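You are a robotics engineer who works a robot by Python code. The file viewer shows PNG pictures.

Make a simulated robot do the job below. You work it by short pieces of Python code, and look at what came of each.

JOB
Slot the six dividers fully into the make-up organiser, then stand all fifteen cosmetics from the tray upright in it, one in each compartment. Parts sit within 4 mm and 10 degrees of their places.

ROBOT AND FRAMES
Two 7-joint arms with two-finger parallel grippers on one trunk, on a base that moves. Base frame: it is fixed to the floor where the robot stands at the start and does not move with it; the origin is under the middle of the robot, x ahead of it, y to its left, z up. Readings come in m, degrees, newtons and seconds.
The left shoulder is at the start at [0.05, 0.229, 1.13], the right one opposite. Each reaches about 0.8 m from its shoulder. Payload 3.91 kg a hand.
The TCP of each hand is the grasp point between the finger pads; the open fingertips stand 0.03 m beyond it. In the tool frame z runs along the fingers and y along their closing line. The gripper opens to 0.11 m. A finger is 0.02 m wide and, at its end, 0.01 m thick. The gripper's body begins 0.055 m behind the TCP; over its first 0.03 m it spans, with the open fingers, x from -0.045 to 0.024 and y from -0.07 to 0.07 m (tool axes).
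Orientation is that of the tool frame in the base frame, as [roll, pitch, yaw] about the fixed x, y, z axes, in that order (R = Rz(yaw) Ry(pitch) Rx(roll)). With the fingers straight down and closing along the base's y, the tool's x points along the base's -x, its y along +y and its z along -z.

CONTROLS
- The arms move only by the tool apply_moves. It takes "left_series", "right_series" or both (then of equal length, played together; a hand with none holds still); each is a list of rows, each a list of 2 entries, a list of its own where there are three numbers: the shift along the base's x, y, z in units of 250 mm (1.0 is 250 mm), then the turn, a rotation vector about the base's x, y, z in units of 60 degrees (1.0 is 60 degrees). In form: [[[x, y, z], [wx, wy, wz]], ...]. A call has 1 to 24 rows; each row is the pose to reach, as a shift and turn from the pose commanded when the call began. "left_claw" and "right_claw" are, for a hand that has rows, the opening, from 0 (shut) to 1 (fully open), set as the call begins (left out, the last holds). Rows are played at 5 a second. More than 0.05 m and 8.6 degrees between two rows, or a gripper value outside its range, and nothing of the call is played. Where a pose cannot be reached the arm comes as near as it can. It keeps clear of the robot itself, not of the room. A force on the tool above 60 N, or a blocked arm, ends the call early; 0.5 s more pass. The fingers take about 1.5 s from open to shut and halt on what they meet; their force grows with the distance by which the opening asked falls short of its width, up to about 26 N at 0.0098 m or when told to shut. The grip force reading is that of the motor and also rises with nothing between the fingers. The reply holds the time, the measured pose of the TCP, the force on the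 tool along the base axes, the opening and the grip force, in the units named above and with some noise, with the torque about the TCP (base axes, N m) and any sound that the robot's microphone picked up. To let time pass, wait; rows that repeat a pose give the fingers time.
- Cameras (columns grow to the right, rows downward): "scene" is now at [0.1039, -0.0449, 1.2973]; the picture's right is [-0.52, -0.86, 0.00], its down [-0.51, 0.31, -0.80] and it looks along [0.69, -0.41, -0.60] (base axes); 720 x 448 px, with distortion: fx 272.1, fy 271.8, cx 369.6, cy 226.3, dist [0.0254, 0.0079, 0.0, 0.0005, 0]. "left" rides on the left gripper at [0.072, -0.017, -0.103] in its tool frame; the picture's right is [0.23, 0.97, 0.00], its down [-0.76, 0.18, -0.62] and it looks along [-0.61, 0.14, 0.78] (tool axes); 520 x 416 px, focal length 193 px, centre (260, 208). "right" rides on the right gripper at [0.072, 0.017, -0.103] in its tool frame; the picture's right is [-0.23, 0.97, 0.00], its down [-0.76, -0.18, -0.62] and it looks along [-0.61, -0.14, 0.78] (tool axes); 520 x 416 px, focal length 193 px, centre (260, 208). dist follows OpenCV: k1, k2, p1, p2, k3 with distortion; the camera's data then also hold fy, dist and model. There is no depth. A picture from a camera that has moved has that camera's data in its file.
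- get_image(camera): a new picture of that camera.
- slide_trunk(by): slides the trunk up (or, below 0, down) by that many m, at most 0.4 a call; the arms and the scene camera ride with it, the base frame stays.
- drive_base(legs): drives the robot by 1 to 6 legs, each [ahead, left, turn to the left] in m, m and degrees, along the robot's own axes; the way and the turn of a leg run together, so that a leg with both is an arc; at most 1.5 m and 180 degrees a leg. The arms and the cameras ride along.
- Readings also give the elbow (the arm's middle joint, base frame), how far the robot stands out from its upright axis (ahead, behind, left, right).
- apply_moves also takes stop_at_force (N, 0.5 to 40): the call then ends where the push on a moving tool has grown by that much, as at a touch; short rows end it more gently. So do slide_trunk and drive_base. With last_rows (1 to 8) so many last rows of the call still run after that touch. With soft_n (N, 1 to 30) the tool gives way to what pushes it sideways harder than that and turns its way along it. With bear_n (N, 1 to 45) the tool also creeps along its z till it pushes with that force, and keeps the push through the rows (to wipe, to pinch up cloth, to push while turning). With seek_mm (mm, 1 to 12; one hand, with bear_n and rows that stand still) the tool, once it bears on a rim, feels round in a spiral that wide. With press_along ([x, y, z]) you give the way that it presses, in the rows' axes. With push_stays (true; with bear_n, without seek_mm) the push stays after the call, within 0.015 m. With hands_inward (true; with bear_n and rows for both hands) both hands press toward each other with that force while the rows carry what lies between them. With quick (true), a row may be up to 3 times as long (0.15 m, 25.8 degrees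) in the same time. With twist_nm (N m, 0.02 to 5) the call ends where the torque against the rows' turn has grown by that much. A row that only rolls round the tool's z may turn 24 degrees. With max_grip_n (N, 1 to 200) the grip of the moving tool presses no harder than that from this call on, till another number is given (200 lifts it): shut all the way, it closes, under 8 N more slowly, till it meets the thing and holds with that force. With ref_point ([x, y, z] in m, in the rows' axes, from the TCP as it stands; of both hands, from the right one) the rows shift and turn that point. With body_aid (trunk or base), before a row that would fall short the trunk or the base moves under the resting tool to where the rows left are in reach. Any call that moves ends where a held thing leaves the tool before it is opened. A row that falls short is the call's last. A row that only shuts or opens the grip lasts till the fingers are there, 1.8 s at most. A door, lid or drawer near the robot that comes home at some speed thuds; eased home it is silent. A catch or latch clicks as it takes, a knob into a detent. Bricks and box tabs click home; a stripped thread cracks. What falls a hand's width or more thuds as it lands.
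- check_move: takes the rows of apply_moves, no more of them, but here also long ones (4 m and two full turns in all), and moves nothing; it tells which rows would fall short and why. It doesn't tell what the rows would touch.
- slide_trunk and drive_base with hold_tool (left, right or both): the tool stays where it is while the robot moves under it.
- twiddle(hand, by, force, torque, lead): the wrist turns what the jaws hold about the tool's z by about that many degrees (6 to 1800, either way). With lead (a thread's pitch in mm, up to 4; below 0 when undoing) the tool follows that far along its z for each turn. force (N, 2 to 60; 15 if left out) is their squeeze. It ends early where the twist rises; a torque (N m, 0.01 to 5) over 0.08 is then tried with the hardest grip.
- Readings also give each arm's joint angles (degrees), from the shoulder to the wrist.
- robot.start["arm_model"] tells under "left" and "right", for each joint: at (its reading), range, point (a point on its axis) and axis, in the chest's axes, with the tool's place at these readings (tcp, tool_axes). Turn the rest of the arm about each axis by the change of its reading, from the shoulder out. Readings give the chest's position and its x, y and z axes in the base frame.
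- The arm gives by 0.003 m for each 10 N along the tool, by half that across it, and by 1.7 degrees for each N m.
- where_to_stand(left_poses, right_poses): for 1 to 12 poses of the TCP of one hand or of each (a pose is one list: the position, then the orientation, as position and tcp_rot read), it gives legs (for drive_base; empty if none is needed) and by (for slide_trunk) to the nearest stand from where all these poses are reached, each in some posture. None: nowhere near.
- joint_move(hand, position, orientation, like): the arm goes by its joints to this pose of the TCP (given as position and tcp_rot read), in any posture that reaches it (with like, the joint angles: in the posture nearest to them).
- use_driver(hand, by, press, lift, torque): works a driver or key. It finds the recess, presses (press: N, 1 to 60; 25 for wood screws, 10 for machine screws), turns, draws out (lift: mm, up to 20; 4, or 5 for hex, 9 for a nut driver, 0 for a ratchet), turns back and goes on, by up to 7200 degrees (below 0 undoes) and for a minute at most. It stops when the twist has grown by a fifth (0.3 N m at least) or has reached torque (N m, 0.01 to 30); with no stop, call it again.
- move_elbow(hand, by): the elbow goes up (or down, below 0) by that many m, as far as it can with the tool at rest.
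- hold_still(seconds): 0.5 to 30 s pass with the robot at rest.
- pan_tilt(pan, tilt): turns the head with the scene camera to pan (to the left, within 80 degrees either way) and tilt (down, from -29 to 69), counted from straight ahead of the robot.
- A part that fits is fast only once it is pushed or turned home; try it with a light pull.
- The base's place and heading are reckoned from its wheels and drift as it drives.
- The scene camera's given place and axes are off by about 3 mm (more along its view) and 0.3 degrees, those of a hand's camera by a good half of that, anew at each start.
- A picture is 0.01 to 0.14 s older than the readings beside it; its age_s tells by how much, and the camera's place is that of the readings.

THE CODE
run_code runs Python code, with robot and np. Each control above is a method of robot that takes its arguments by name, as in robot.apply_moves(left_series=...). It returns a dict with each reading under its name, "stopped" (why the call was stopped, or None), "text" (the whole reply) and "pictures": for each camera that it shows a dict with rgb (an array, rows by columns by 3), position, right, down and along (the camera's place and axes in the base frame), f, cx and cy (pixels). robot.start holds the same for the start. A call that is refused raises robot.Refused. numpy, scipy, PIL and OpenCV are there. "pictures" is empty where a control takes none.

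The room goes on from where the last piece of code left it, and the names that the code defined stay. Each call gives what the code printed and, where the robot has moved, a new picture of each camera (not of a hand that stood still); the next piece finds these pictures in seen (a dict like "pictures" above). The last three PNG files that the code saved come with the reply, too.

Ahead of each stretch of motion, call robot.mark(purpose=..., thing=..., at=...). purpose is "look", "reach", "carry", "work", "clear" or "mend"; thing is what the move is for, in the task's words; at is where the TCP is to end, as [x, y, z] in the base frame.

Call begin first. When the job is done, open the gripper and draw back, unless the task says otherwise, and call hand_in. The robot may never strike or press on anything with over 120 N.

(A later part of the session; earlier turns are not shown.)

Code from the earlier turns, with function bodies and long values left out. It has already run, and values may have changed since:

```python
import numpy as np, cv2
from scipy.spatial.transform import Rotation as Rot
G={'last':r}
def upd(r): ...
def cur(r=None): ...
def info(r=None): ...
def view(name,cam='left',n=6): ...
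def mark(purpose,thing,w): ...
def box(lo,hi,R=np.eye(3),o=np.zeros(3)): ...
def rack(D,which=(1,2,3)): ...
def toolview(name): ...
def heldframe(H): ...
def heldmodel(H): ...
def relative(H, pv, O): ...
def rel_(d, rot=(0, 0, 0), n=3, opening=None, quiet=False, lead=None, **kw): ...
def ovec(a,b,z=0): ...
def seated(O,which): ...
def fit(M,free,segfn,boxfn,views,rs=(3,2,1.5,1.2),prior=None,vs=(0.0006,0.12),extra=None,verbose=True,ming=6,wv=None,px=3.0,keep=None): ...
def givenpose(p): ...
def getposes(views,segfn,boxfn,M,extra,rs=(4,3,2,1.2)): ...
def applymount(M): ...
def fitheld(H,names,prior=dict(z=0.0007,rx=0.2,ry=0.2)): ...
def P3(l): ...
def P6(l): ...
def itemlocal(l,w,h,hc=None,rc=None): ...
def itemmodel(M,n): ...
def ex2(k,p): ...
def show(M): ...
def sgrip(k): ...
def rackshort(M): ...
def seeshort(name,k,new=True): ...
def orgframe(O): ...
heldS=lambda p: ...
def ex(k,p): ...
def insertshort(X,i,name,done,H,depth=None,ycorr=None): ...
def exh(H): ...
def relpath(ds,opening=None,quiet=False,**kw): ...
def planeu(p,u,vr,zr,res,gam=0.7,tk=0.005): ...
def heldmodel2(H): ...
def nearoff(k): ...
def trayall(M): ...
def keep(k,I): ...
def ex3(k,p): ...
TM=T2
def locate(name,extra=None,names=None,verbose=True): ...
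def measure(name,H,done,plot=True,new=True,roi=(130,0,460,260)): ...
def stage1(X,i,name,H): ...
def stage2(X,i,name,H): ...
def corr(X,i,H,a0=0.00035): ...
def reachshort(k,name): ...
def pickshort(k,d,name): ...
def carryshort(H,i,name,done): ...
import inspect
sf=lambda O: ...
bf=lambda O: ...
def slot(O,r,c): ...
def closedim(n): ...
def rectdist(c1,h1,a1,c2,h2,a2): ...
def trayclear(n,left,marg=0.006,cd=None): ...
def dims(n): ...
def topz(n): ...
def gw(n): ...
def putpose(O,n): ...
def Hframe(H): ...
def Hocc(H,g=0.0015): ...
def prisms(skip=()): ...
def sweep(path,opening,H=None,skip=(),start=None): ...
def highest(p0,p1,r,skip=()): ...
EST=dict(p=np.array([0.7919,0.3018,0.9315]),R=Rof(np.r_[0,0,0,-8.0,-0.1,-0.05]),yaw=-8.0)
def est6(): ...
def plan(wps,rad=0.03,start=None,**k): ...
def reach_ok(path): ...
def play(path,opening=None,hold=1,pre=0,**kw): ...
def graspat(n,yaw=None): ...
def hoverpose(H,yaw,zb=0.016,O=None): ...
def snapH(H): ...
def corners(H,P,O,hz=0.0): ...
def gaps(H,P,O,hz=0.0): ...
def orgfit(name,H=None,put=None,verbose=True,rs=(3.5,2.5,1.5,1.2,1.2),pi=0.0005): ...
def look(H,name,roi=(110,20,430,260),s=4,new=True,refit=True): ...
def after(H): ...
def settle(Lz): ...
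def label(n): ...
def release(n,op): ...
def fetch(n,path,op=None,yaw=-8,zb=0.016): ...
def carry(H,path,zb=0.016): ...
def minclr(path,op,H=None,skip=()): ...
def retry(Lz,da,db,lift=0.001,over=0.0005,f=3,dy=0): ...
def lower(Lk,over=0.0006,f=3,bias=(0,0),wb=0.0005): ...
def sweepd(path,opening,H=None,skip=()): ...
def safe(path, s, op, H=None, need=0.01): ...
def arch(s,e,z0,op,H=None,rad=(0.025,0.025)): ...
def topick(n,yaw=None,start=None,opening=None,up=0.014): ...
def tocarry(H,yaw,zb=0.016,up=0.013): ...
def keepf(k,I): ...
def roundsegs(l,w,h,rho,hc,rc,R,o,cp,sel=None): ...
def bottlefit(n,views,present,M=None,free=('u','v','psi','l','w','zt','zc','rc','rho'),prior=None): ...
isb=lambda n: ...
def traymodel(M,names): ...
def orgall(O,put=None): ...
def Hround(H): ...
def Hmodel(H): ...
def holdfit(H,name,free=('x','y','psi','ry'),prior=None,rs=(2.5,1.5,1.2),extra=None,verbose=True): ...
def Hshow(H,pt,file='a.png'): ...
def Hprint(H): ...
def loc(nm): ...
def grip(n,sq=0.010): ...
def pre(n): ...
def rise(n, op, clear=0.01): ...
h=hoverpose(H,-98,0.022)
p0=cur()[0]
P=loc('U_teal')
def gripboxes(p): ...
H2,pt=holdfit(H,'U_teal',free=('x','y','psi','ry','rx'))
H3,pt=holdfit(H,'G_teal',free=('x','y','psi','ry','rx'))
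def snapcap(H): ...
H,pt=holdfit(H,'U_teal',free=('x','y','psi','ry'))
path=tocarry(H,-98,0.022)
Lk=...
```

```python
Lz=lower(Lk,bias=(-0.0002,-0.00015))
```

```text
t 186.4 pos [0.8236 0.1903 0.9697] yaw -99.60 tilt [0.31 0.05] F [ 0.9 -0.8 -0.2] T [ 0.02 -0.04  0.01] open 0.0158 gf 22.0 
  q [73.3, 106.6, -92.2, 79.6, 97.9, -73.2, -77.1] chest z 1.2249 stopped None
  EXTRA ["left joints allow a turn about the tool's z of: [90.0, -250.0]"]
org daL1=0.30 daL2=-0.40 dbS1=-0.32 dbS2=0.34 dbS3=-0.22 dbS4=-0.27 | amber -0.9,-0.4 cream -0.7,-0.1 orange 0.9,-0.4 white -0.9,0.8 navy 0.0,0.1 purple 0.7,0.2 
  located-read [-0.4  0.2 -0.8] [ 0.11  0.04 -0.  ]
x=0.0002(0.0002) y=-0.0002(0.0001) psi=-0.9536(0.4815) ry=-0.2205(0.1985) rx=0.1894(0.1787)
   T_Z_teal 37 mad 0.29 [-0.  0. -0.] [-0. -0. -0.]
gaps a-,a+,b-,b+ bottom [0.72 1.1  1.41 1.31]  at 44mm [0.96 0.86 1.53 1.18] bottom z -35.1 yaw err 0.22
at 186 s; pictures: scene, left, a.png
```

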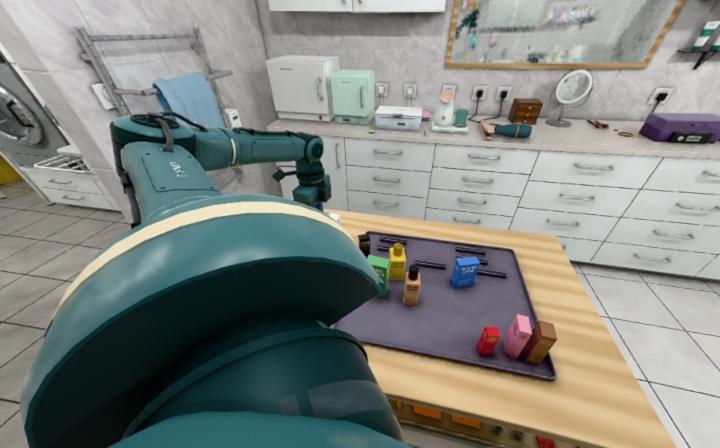

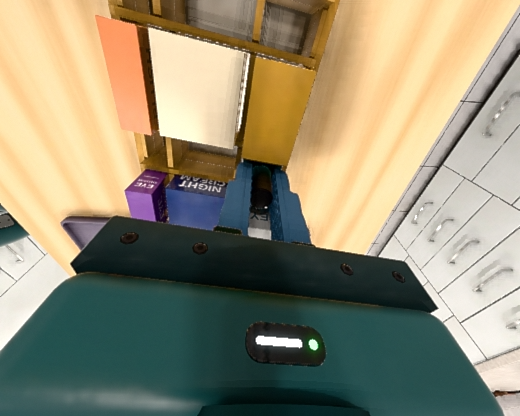

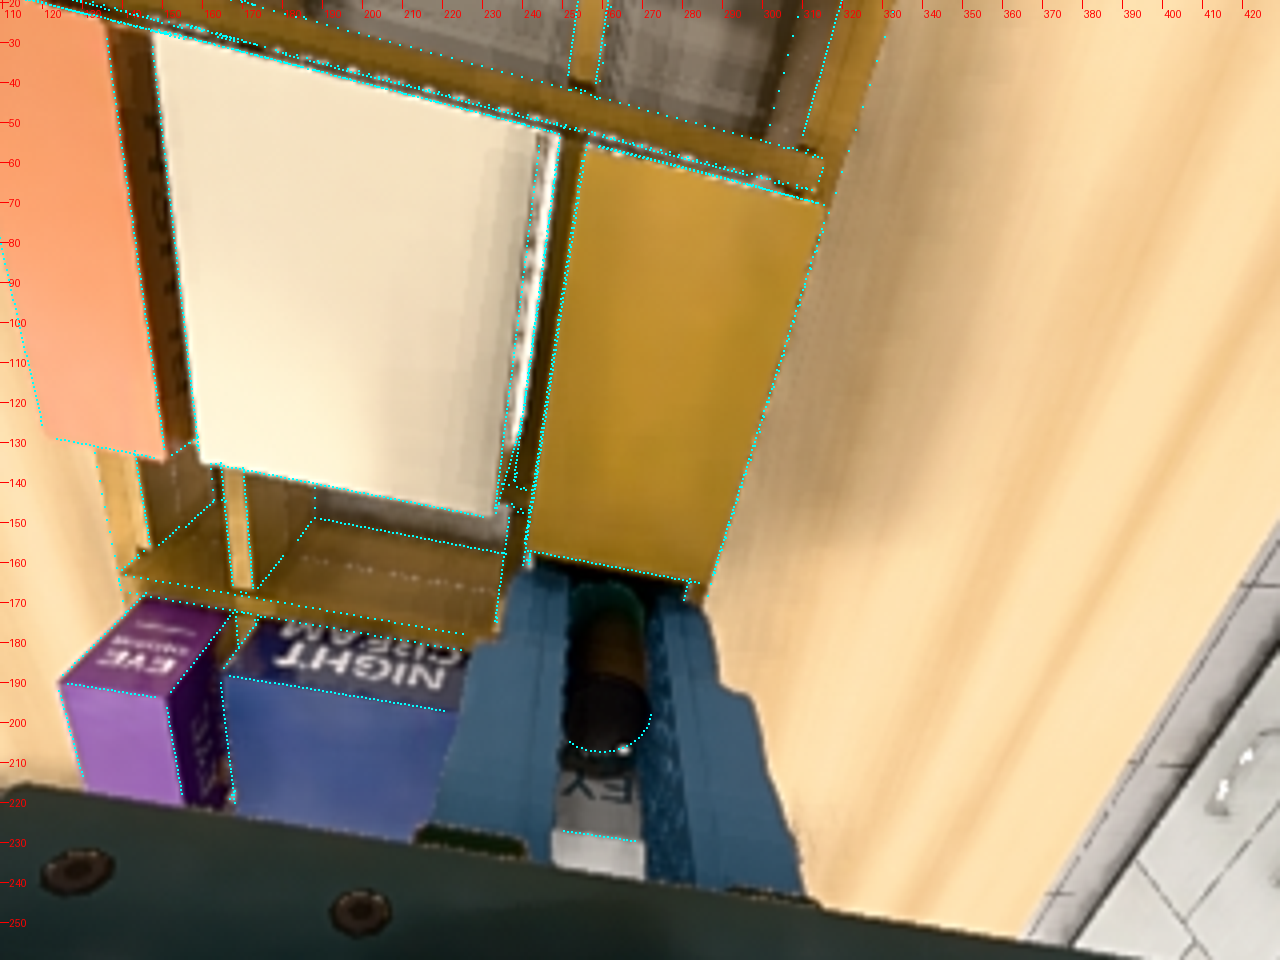

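```python
settle(Lz)
path,op=topick('red'); t=reach_ok(path); print(t)
if 'every row' in t:
    release('teal',op); H,path=fetch('red',path,yaw=-98)
    if H and G['ok']: Lk=carry(H,path); print(Lk['da'],Lk['db']); Hprint(H); Hprint(Lk['H'])
```

```text
z 1.049 17 rows [('fing', 'teal', 5.6), ('fing2', 'tealcap', 5.9), ('fing', 'tealcap', 5.9), ('fing', 'red', 6.0), ('fing2', 'red', 7.8), ('fing2', 'white', 8.0)]  []
every row is in reach
t 187.0 pos [0.8236 0.1904 0.9696] yaw -99.60 tilt [0.31 0.05] F [-0.5 -0.2 -0.6] T [ 0.01  0.01 -0.01] open 0.0309 gf 0.0 
  q [73.3, 106.6, -92.2, 79.6, 97.9, -73.2, -77.1] chest z 1.2249 stopped None
  EXTRA ["left joints allow a turn about the tool's z of: [90.0, -250.0]"]
read-aim [0.7 0.6 0.6]
t 190.8 pos [ 0.5789 -0.2366  0.9449] yaw -80.80 tilt [0.1  0.02] F [-0.1 -0.1 -0.1] T [ 0.05 -0.01  0.02] open 0.0309 gf 0.0 
  q [68.7, 55.3, -81.1, 114.5, 75.6, -87.1, 28.6] chest z 1.2217 stopped None
  EXTRA ["left joints allow a turn about the tool's z of: [200.0, -140.0]"]
zf=0.8652(0.0000)
   P_red 260 mad 0.23 [-0.7  0.4  0. ] [-0.02 -0.07  0.06]
tcp-aim [0.2 1.1 0.7]
t 191.8 pos [ 0.5789 -0.2366  0.9449] yaw -80.80 tilt [-0.  0.] F [0.6 0.1 0.7] T [ 0.03 -0.03  0.  ] open 0.018 gf 26.5 
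  q [68.7, 55.3, -81.1, 114.5, 75.5, -87.1, 28.7] chest z 1.2217 stopped None
  EXTRA ["left joints allow a turn about the tool's z of: [200.0, -140.0]"]
u_red=0.5783(0.0003) v_red=-0.2373(0.0003) psi_red=-80.8625(0.8948)
   G_red 191 mad 0.19 [-0.7  0.5  0.4] [ 0.01 -0.01  0.05]
x=-0.0005(0.0001) y=0.0002(0.0001) psi=-0.0086(0.1925) ry=0.4277(0.1467) rx=0.1123(0.1589)
   T_G_red 79 mad 0.30 [ 0. -0.  0.] [-0. -0.  0.]
in hand: bottom [-1.36 -0.28 80.12] top [-1.87 -0.12  9.02] x-axis -179.9
tcp [ 0.5784 -0.236   0.9453] est [ 0.5782 -0.2372  0.9443]
x=-0.0001(0.0001) y=-0.0002(0.0001) ry=0.1365(0.1425)
   T_G_red 79 mad 0.26 [0. 0. 0.] [-0.  0. -0.]
red hover [  0.7501   0.2949   1.0092 -98.1     -0.1917   0.0273]
z 1.065 18 rows [('item', 'org', 5.9), ('item', 'orange', 6.3), ('item', 'cream', 8.3), ('item', 'green', 13.0), ('item', 'skincap', 21.5), ('item', 'pink', 28.3)]  []
every row is in reach
read-aim [-0.2 -0.9 -1.3]
t 196.0 pos [0.7499 0.294  1.0079] yaw -98.30 tilt [-0.11 -0.08] F [-0.4 -0.2 -0.4] T [-0.01 -0.   -0.03] open 0.018 gf 25.8 
  q [80.9, 126.5, -92.2, 87.4, 96.0, -80.6, -87.1] chest z 1.2191 stopped None
  EXTRA ["left joints allow a turn about the tool's z of: [80.0, -260.0]"]
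org daL1=0.18 daL2=-0.40 dbS1=-0.38 dbS2=0.31 dbS3=-0.25 dbS4=-0.57 | amber -1.1,-0.7 cream -0.7,-0.0 orange 1.1,-0.2 white -0.9,0.5 navy 0.0,0.2 purple 0.4,0.2 teal -0.0,0.1 
  located-read [ 0.  -0.3  0.6] [-0.24 -0.05  0.01]
x=0.0000(0.0001) y=-0.0003(0.0001) psi=0.0033(0.0793) ry=0.1172(0.1224)
   T_H_red 84 mad 0.22 [-0.  0. -0.] [-0. -0. -0.]
gaps a-,a+,b-,b+ bottom [ 1.09  0.95 -0.06  1.77]  at 44mm [ 0.93  1.11 -0.12  1.83] bottom z 15.0 yaw err 0.19
-6.4473040919305925e-06 0.0009408270145389336
in hand: bottom [-1.29 -0.21 80.13] top [-1.98 -0.21  9.03] x-axis -180.0
in hand: bottom [-1.19 -0.3  80.13] top [-1.85 -0.3   9.03] x-axis -180.0
at 196 s; pictures: scene, left, b.png, a.png
```

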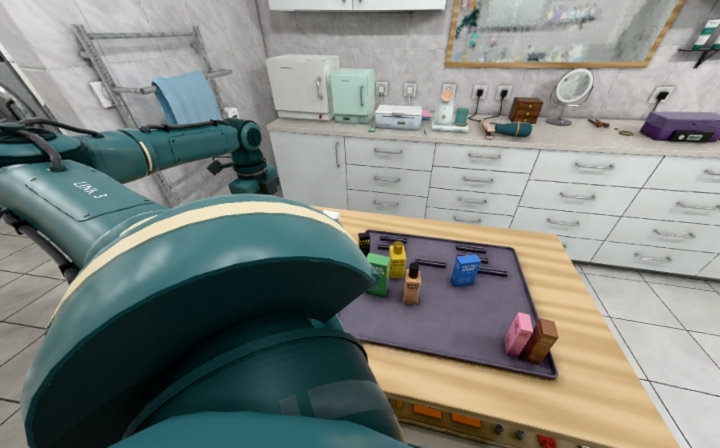

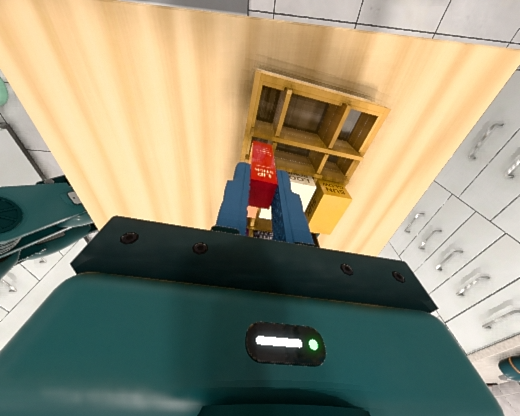

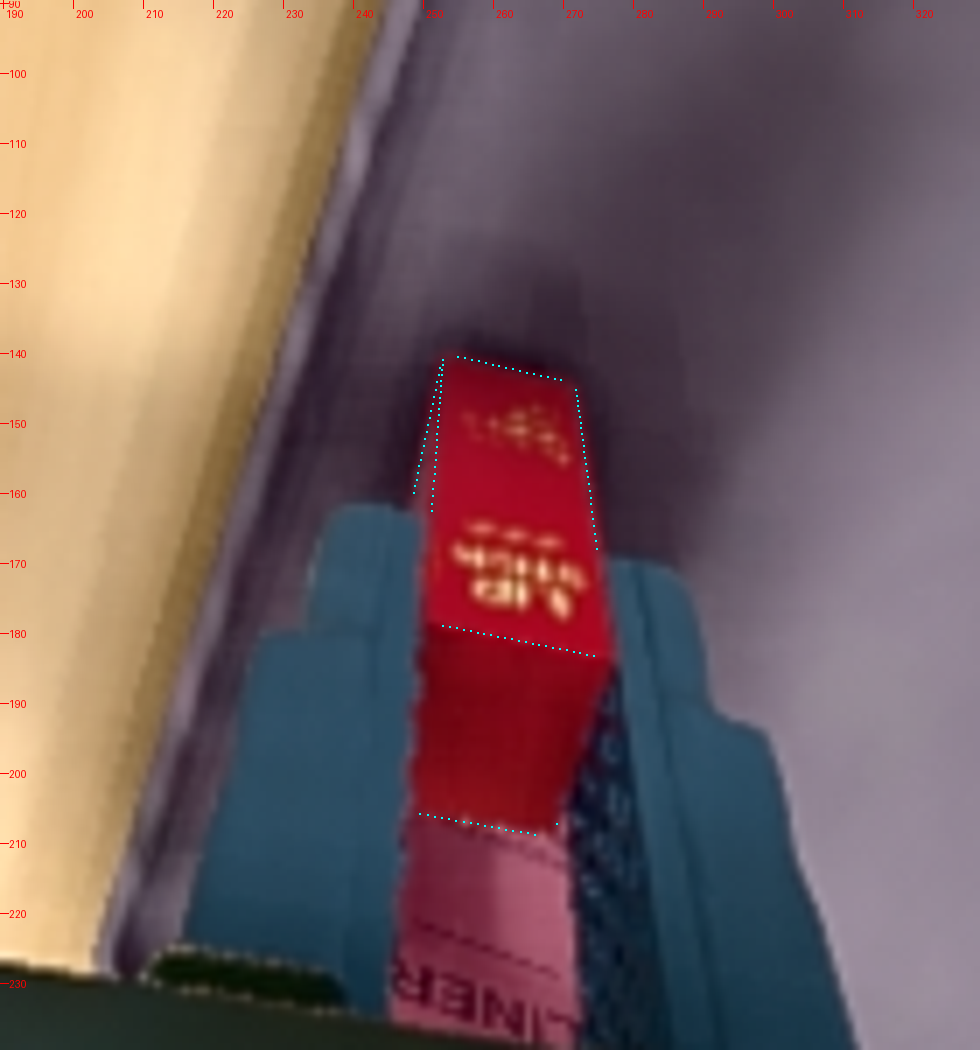

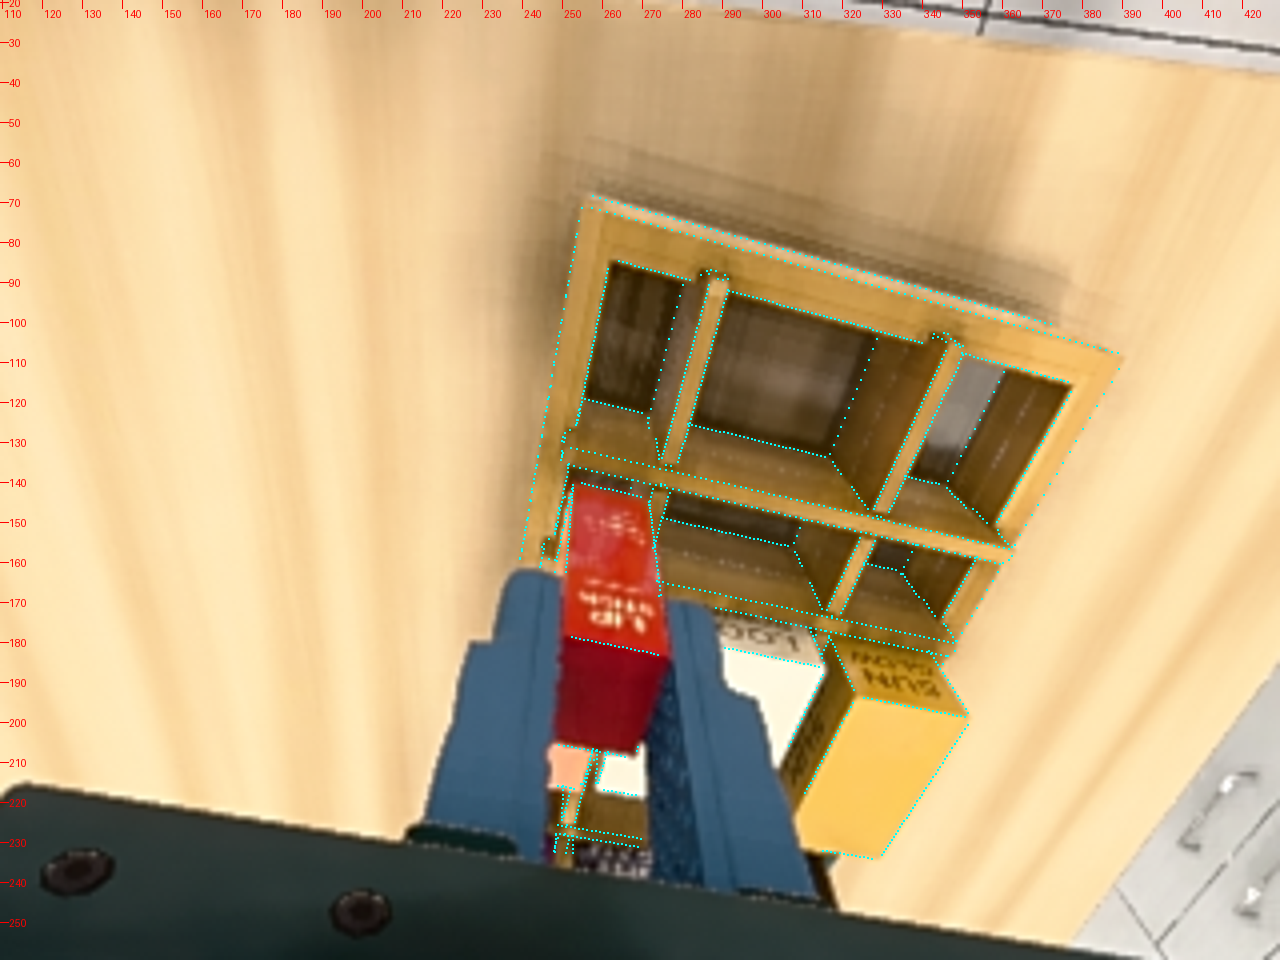

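```python
Lz=lower(Lk,bias=(0,-0.0001))
```

```text
t 198.7 pos [0.7497 0.2946 0.9591] yaw -98.20 tilt [-0.11 -0.08] F [ 0.5 -0.7 -2.1] T [ 0.01  0.01 -0.01] open 0.018 gf 25.7 
  q [82.9, 124.6, -101.6, 85.9, 95.6, -72.9, -87.4] chest z 1.2191 stopped None
  EXTRA ["left joints allow a turn about the tool's z of: [80.0, -260.0]"]
org daL1=0.16 daL2=-0.31 dbS1=-0.24 dbS2=0.31 dbS3=-0.26 dbS4=-0.54 | amber -1.2,-0.9 cream -0.9,-0.1 orange 1.1,-0.1 white -0.9,0.5 navy 0.1,0.2 purple 0.4,0.2 teal -0.0,0.1 
  located-read [-0.1  0.1 -0.2] [-0.27 -0.08 -0.1 ]
x=-0.0001(0.0001) y=-0.0002(0.0001) psi=0.0067(0.0796) ry=0.1013(0.1896)
   T_Z_red 33 mad 0.12 [ 0. -0.  0.] [0. 0. 0.]
gaps a-,a+,b-,b+ bottom [0.9  1.1  0.53 1.21]  at 44mm [0.71 1.29 0.5  1.23] bottom z -34.6 yaw err 0.22
at 199 s; pictures: scene, left, a.png
```

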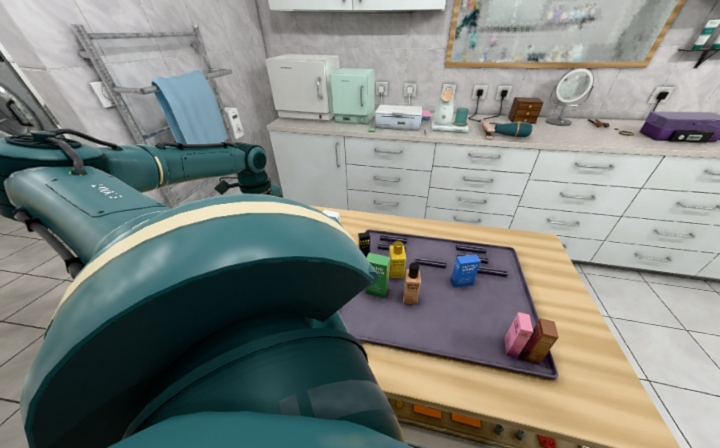

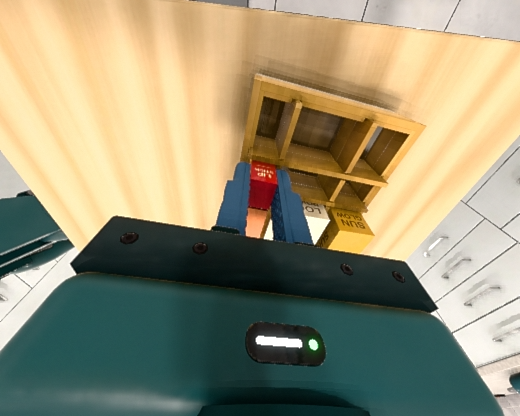

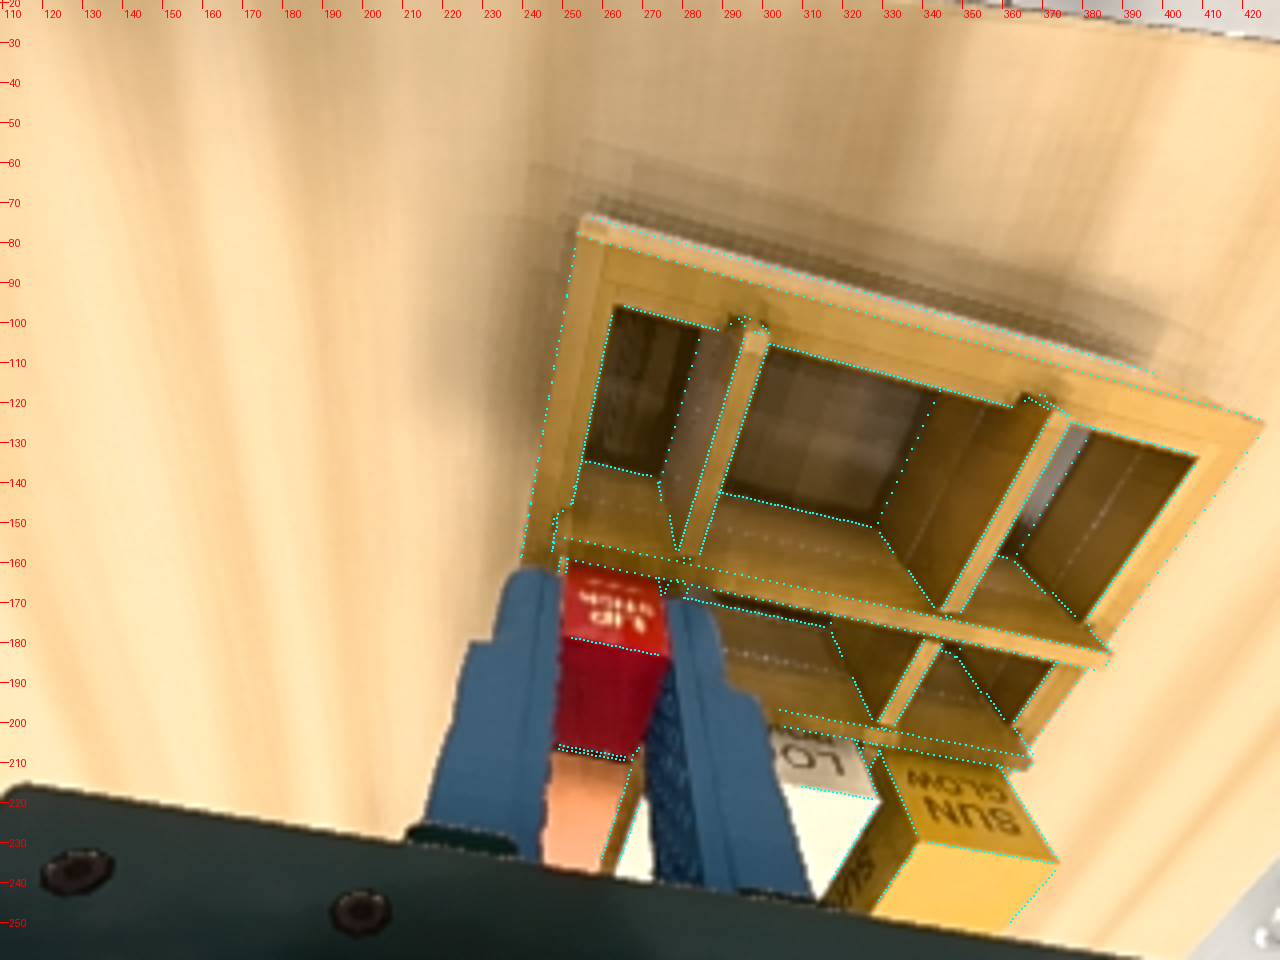

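```python
settle(Lz)
path,op=topick('brown',yaw=TM['psi_brown']-90); t=reach_ok(path); print(t)
if 'every row' in t:
    release('red',op); H,path=fetch('brown',path,yaw=-98)
    if H and G['ok']: Lk=carry(H,path); print(Lk['da'],Lk['db']); Hprint(H); Hprint(Lk['H'])
```

```text
z 1.017 18 rows [('fing', 'org', 5.8), ('fing', 'brown', 5.9), ('fing2', 'brown', 6.0), ('fing', 'cream', 8.5), ('fing', 'red', 12.5), ('fing2', 'red', 13.9)]  []
every row is in reach
t 199.5 pos [0.7499 0.2944 0.9592] yaw -98.00 tilt [-0.11 -0.09] F [-0.4  1.1 -0.2] T [0.01 0.   0.01] open 0.044 gf 0.0 
  q [82.9, 124.6, -101.6, 85.9, 95.6, -72.9, -87.1] chest z 1.2191 stopped None
  EXTRA ["left joints allow a turn about the tool's z of: [80.0, -260.0]"]
read-aim [-1.  -0.7  0.1]
t 203.7 pos [ 0.5852 -0.3232  0.9604] yaw -97.00 tilt [0.11 0.09] F [-0.2  0.9  0.5] T [ 0.   -0.01  0.  ] open 0.044 gf 0.1 
  q [76.1, 40.8, -84.4, 97.2, 79.2, -87.7, 10.0] chest z 1.2239 stopped None
  EXTRA ["left joints allow a turn about the tool's z of: [180.0, -160.0]"]
zf=0.8652(0.0000)
   P_brown 226 mad 0.25 [ 1.1  2.1 -0.1] [-0.06  0.01  0.02]
tcp-aim [0.2 1.3 0.1]
t 204.2 pos [ 0.5852 -0.3232  0.9605] yaw -97.00 tilt [0.01 0.1 ] F [-0.5 -0.1  0.4] T [-0.03 -0.   -0.02] open 0.031 gf 23.6 
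  q [76.0, 40.9, -84.4, 97.2, 79.2, -87.7, 10.0] chest z 1.2239 stopped None
  EXTRA ["left joints allow a turn about the tool's z of: [180.0, -160.0]"]
u_brown=0.5868(0.0002) v_brown=-0.3225(0.0002) psi_brown=-6.2813(0.5115)
   G_brown 196 mad 0.18 [1.4 2.2 0.1] [-0.05  0.07  0.05]
x=0.0000(0.0001) y=-0.0000(0.0001) psi=-0.0121(0.1761) ry=0.1742(0.1942) rx=-0.0941(0.1191)
   T_G_brown 106 mad 0.15 [-0.  0.  0.] [ 0. -0.  0.]
in hand: bottom [-1.04  0.8  95.45] top [-1.41  0.39  2.34] x-axis 89.32
tcp [ 0.5866 -0.3211  0.9606] est [ 0.5862 -0.3225  0.9603]
x=-0.0000(0.0001) y=0.0005(0.0001) ry=0.0726(0.1819)
   T_G_brown 97 mad 0.18 [ 0. -0. -0.] [ 0. -0.  0.]
brown hover [  0.835    0.2824   1.0245 -98.1     -0.105    0.0149]
z 1.084 20 rows [('item', 'org', 5.9), ('item', 'amber', 6.8), ('item', 'cream', 9.5), ('item', 'pink', 12.5), ('item', 'white', 13.0), ('fing', 'pink', 13.4)]  []
every row is in reach
read-aim [-0.3  1.7 -0.4]
t 208.6 pos [0.8347 0.2841 1.0241] yaw -98.00 tilt [-0.03 -0.2 ] F [ 0.2  0.1 -0.2] T [ 0.   -0.01  0.01] open 0.0309 gf 23.0 
  q [82.4, 110.0, -87.6, 65.1, 94.4, -86.7, -92.1] chest z 1.2171 stopped None
  EXTRA ["left joints allow a turn about the tool's z of: [80.0, -260.0]"]
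org daL1=0.18 daL2=-0.48 dbS1=-0.46 dbS2=0.28 dbS3=-0.17 dbS4=-0.54 | amber -1.1,-0.7 cream -1.3,-0.1 orange 0.8,-0.6 white -0.9,0.5 navy 0.2,0.1 purple 0.7,0.1 teal -0.0,0.1 red -0.1,-0.6 
  located-read [-0.6 -1.7 -0.4] [-0.21 -0.07  0.07]
x=-0.0002(0.0001) y=0.0005(0.0001) psi=-0.0062(0.0782) ry=0.0572(0.0996)
   T_H_brown 135 mad 0.24 [ 0. -0. -0.] [0. 0. 0.]
gaps a-,a+,b-,b+ bottom [0.55 1.38 0.57 1.04]  at 44mm [0.3  1.63 0.59 1.02] bottom z 15.0 yaw err -0.19
0.0005187652093500514 0.00022678908112040155
in hand: bottom [-0.97  0.49 95.46] top [-1.47  0.49  2.34] x-axis 90.0
in hand: bottom [-1.21  0.5  95.46] top [-1.68  0.5   2.34] x-axis 89.99
at 209 s; pictures: scene, left, b.png, a.png
```

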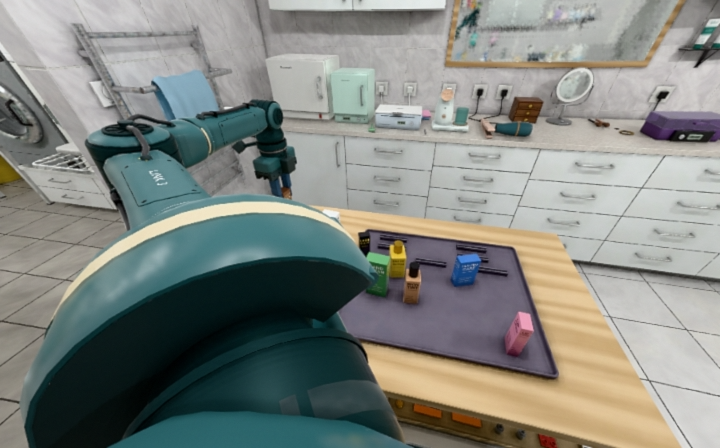

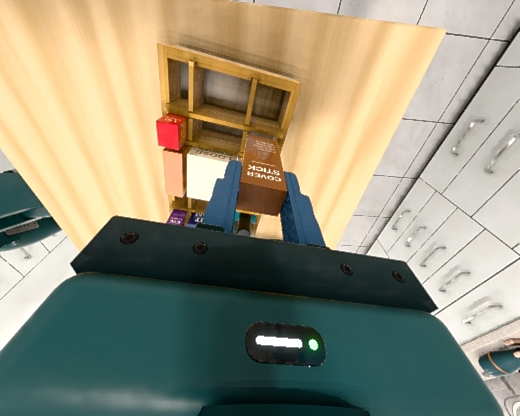

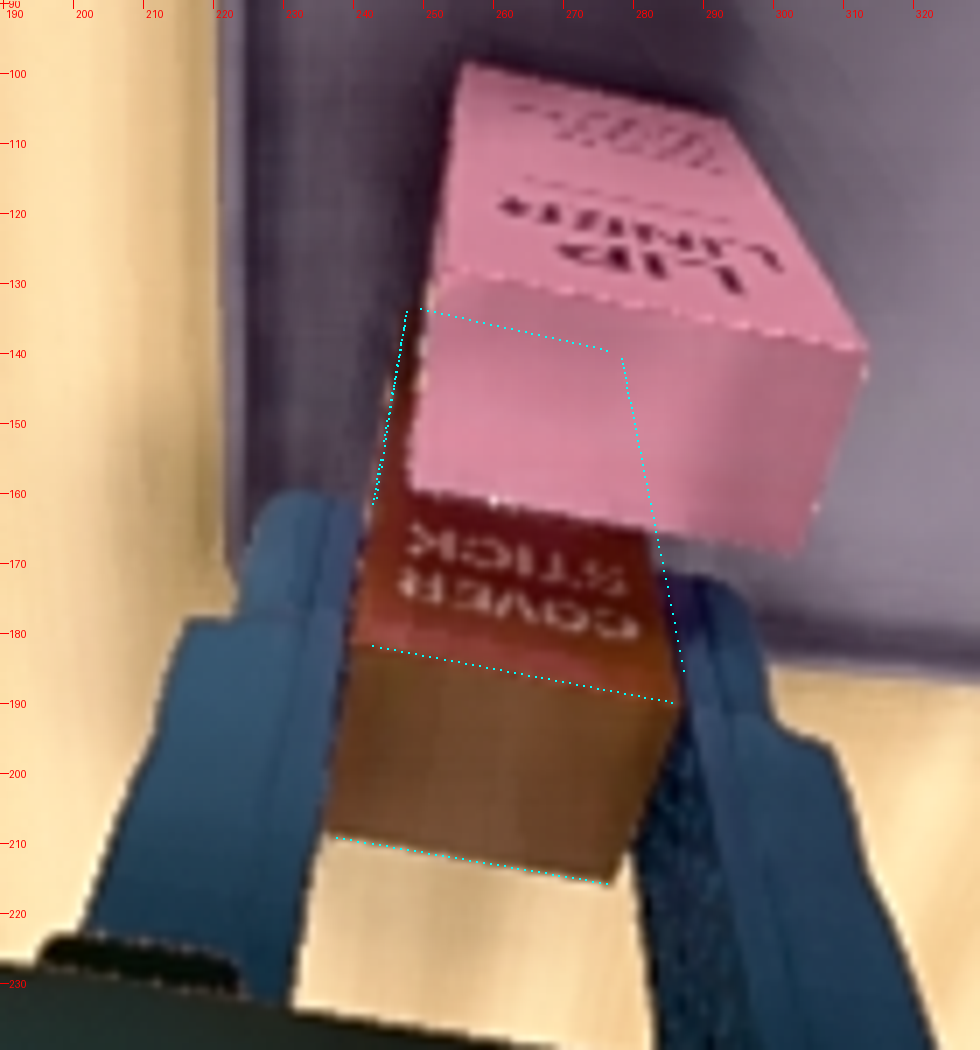

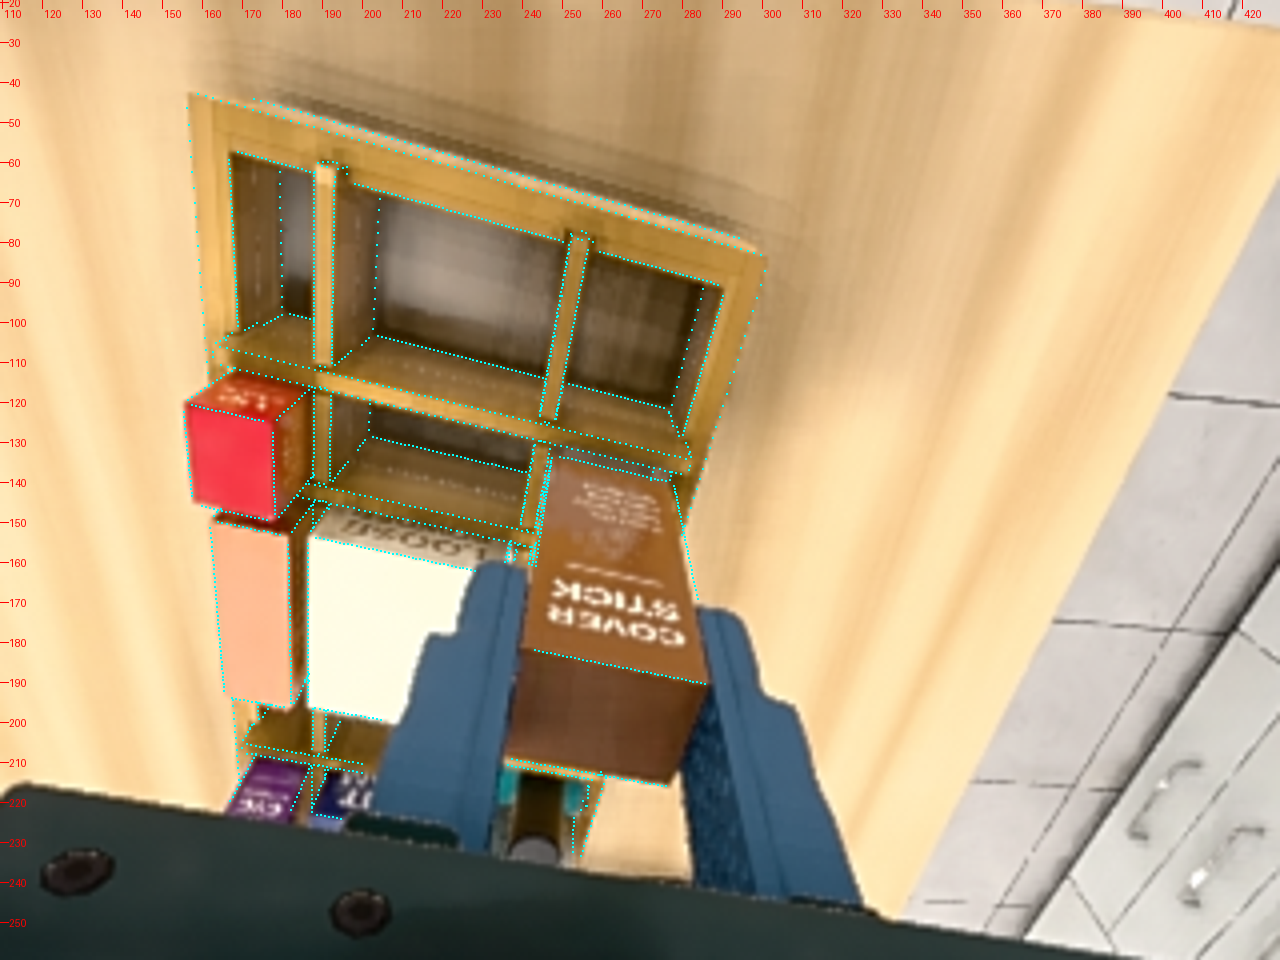

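```python
H1=snapH(H); H1['y']=-0.0002
H1,pt=holdfit(H1,'H_brown',free=('x','y','ry'),prior=dict(y=0.001)); Hprint(H1); Hshow(H1,pt,'b.png')
Lk=look(H1,'H_brown',new=False,roi=(200,90,330,230),s=8); print(Lk['da'],Lk['db']); Hprint(Lk['H'])
```

```text
x=-0.0002(0.0001) y=-0.0006(0.0001) ry=-0.0122(0.1023)
   T_H_brown 159 mad 0.15 [ 0.  0. -0.] [-0. -0.  0.]
in hand: bottom [-1.22 -0.61 95.46] top [-1.69 -0.61  2.34] x-axis 90.0
org daL1=0.18 daL2=-0.48 dbS1=-0.47 dbS2=0.28 dbS3=-0.17 dbS4=-0.54 | amber -1.1,-0.7 cream -1.3,-0.1 orange 0.8,-0.6 white -0.9,0.5 navy 0.2,0.1 purple 0.7,0.1 teal -0.0,0.1 red -0.1,-0.6 
  located-read [-0.6 -1.7 -0.4] [-0.21 -0.07  0.07]
x=-0.0002(0.0001) y=-0.0006(0.0001) psi=-0.0050(0.0777) ry=-0.0139(0.0954)
   T_H_brown 159 mad 0.15 [ 0.  0. -0.] [ 0. -0.  0.]
gaps a-,a+,b-,b+ bottom [-0.56  2.49  0.56  1.05]  at 44mm [-0.81  2.74  0.58  1.03] bottom z 15.0 yaw err -0.19
0.0016226572370199462 0.00023915081266067393
in hand: bottom [-1.22 -0.61 95.46] top [-1.69 -0.61  2.34] x-axis 90.0
at 209 s; pictures: b.png, a.png
```

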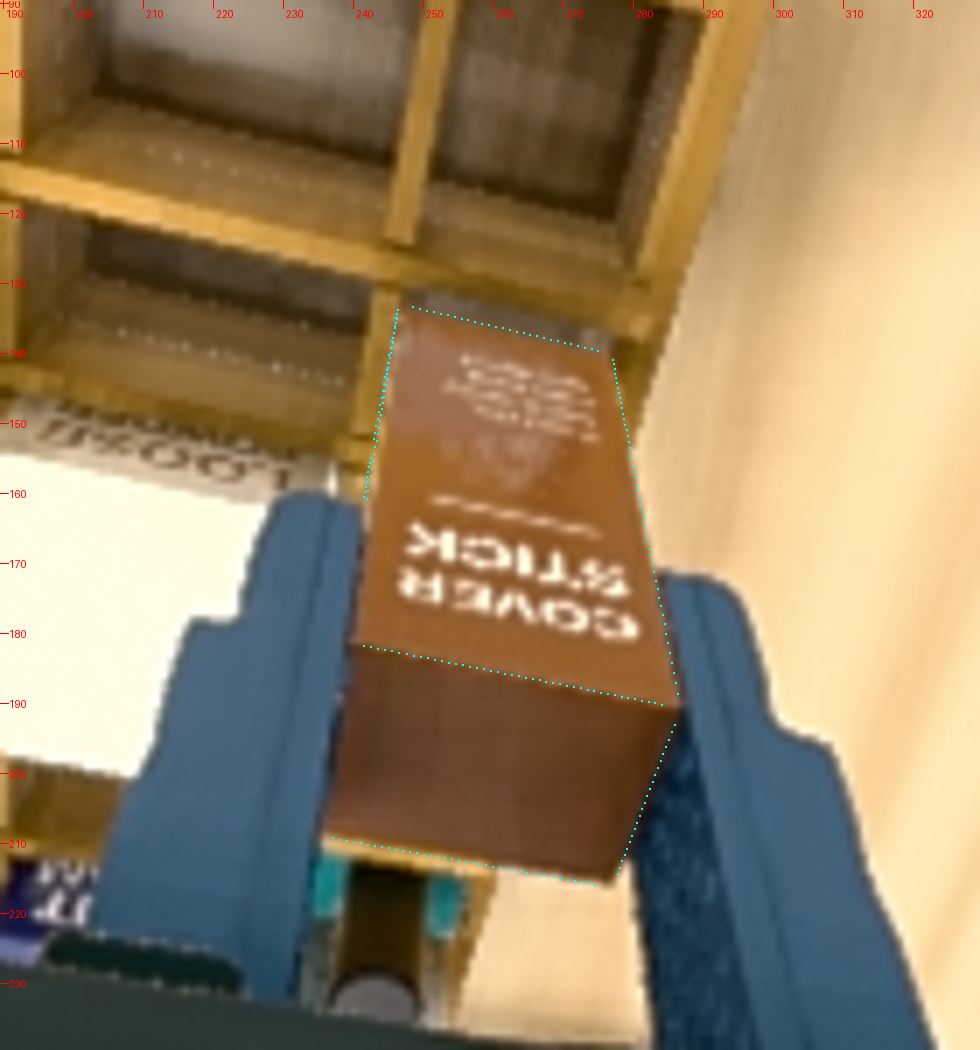

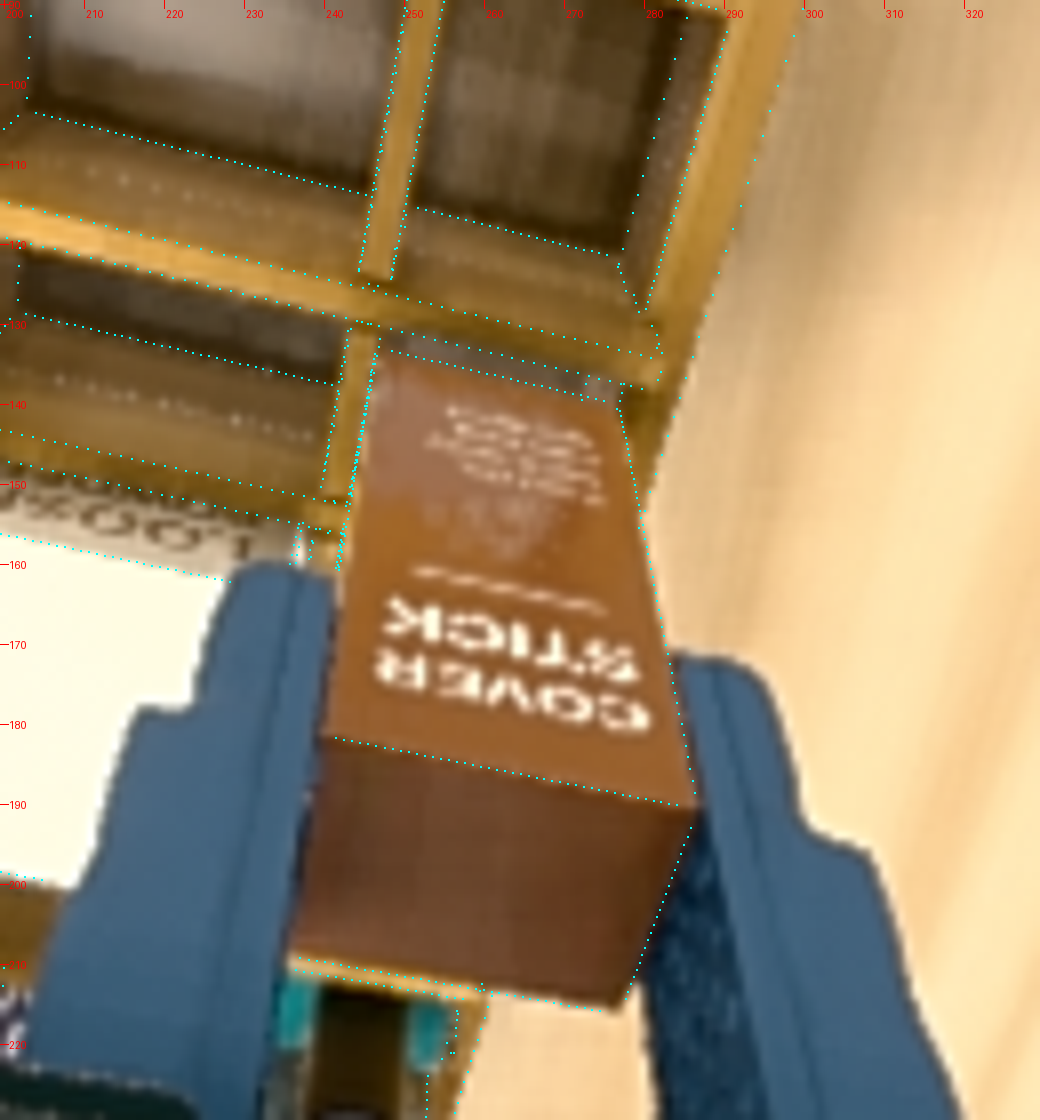

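```python
Lz=lower(Lk,bias=(-0.0003,0))
```

```text
t 211.4 pos [0.8361 0.2819 0.9745] yaw -98.40 tilt [-0.11 -0.08] F [-0.3  0.1 -0.9] T [ 0.05 -0.01 -0.04] open 0.0309 gf 23.1 
  q [82.7, 108.2, -97.8, 63.4, 98.8, -77.8, -93.4] chest z 1.2171 stopped None
  EXTRA ["left joints allow a turn about the tool's z of: [70.0, -260.0]"]
org daL1=0.17 daL2=-0.34 dbS1=-0.24 dbS2=0.31 dbS3=-0.36 dbS4=-0.49 | amber -0.9,-0.7 cream -1.2,0.0 orange 0.6,-0.7 white -0.9,0.5 navy 0.1,0.2 purple 0.4,0.2 teal -0.0,0.1 red -0.2,-0.7 
  located-read [ 0.2  0.1 -0. ] [-0.31 -0.04  0.01]
x=-0.0002(0.0001) y=-0.0006(0.0001) psi=-0.0063(0.0781) ry=0.1494(0.1754)
   T_Z_brown 100 mad 0.12 [-0. -0. -0.] [-0. -0.  0.]
gaps a-,a+,b-,b+ bottom [1.49 0.25 0.54 1.26]  at 44mm [1.33 0.42 0.6  1.2 ] bottom z -34.3 yaw err 0.28
at 211 s; pictures: scene, left, a.png
```

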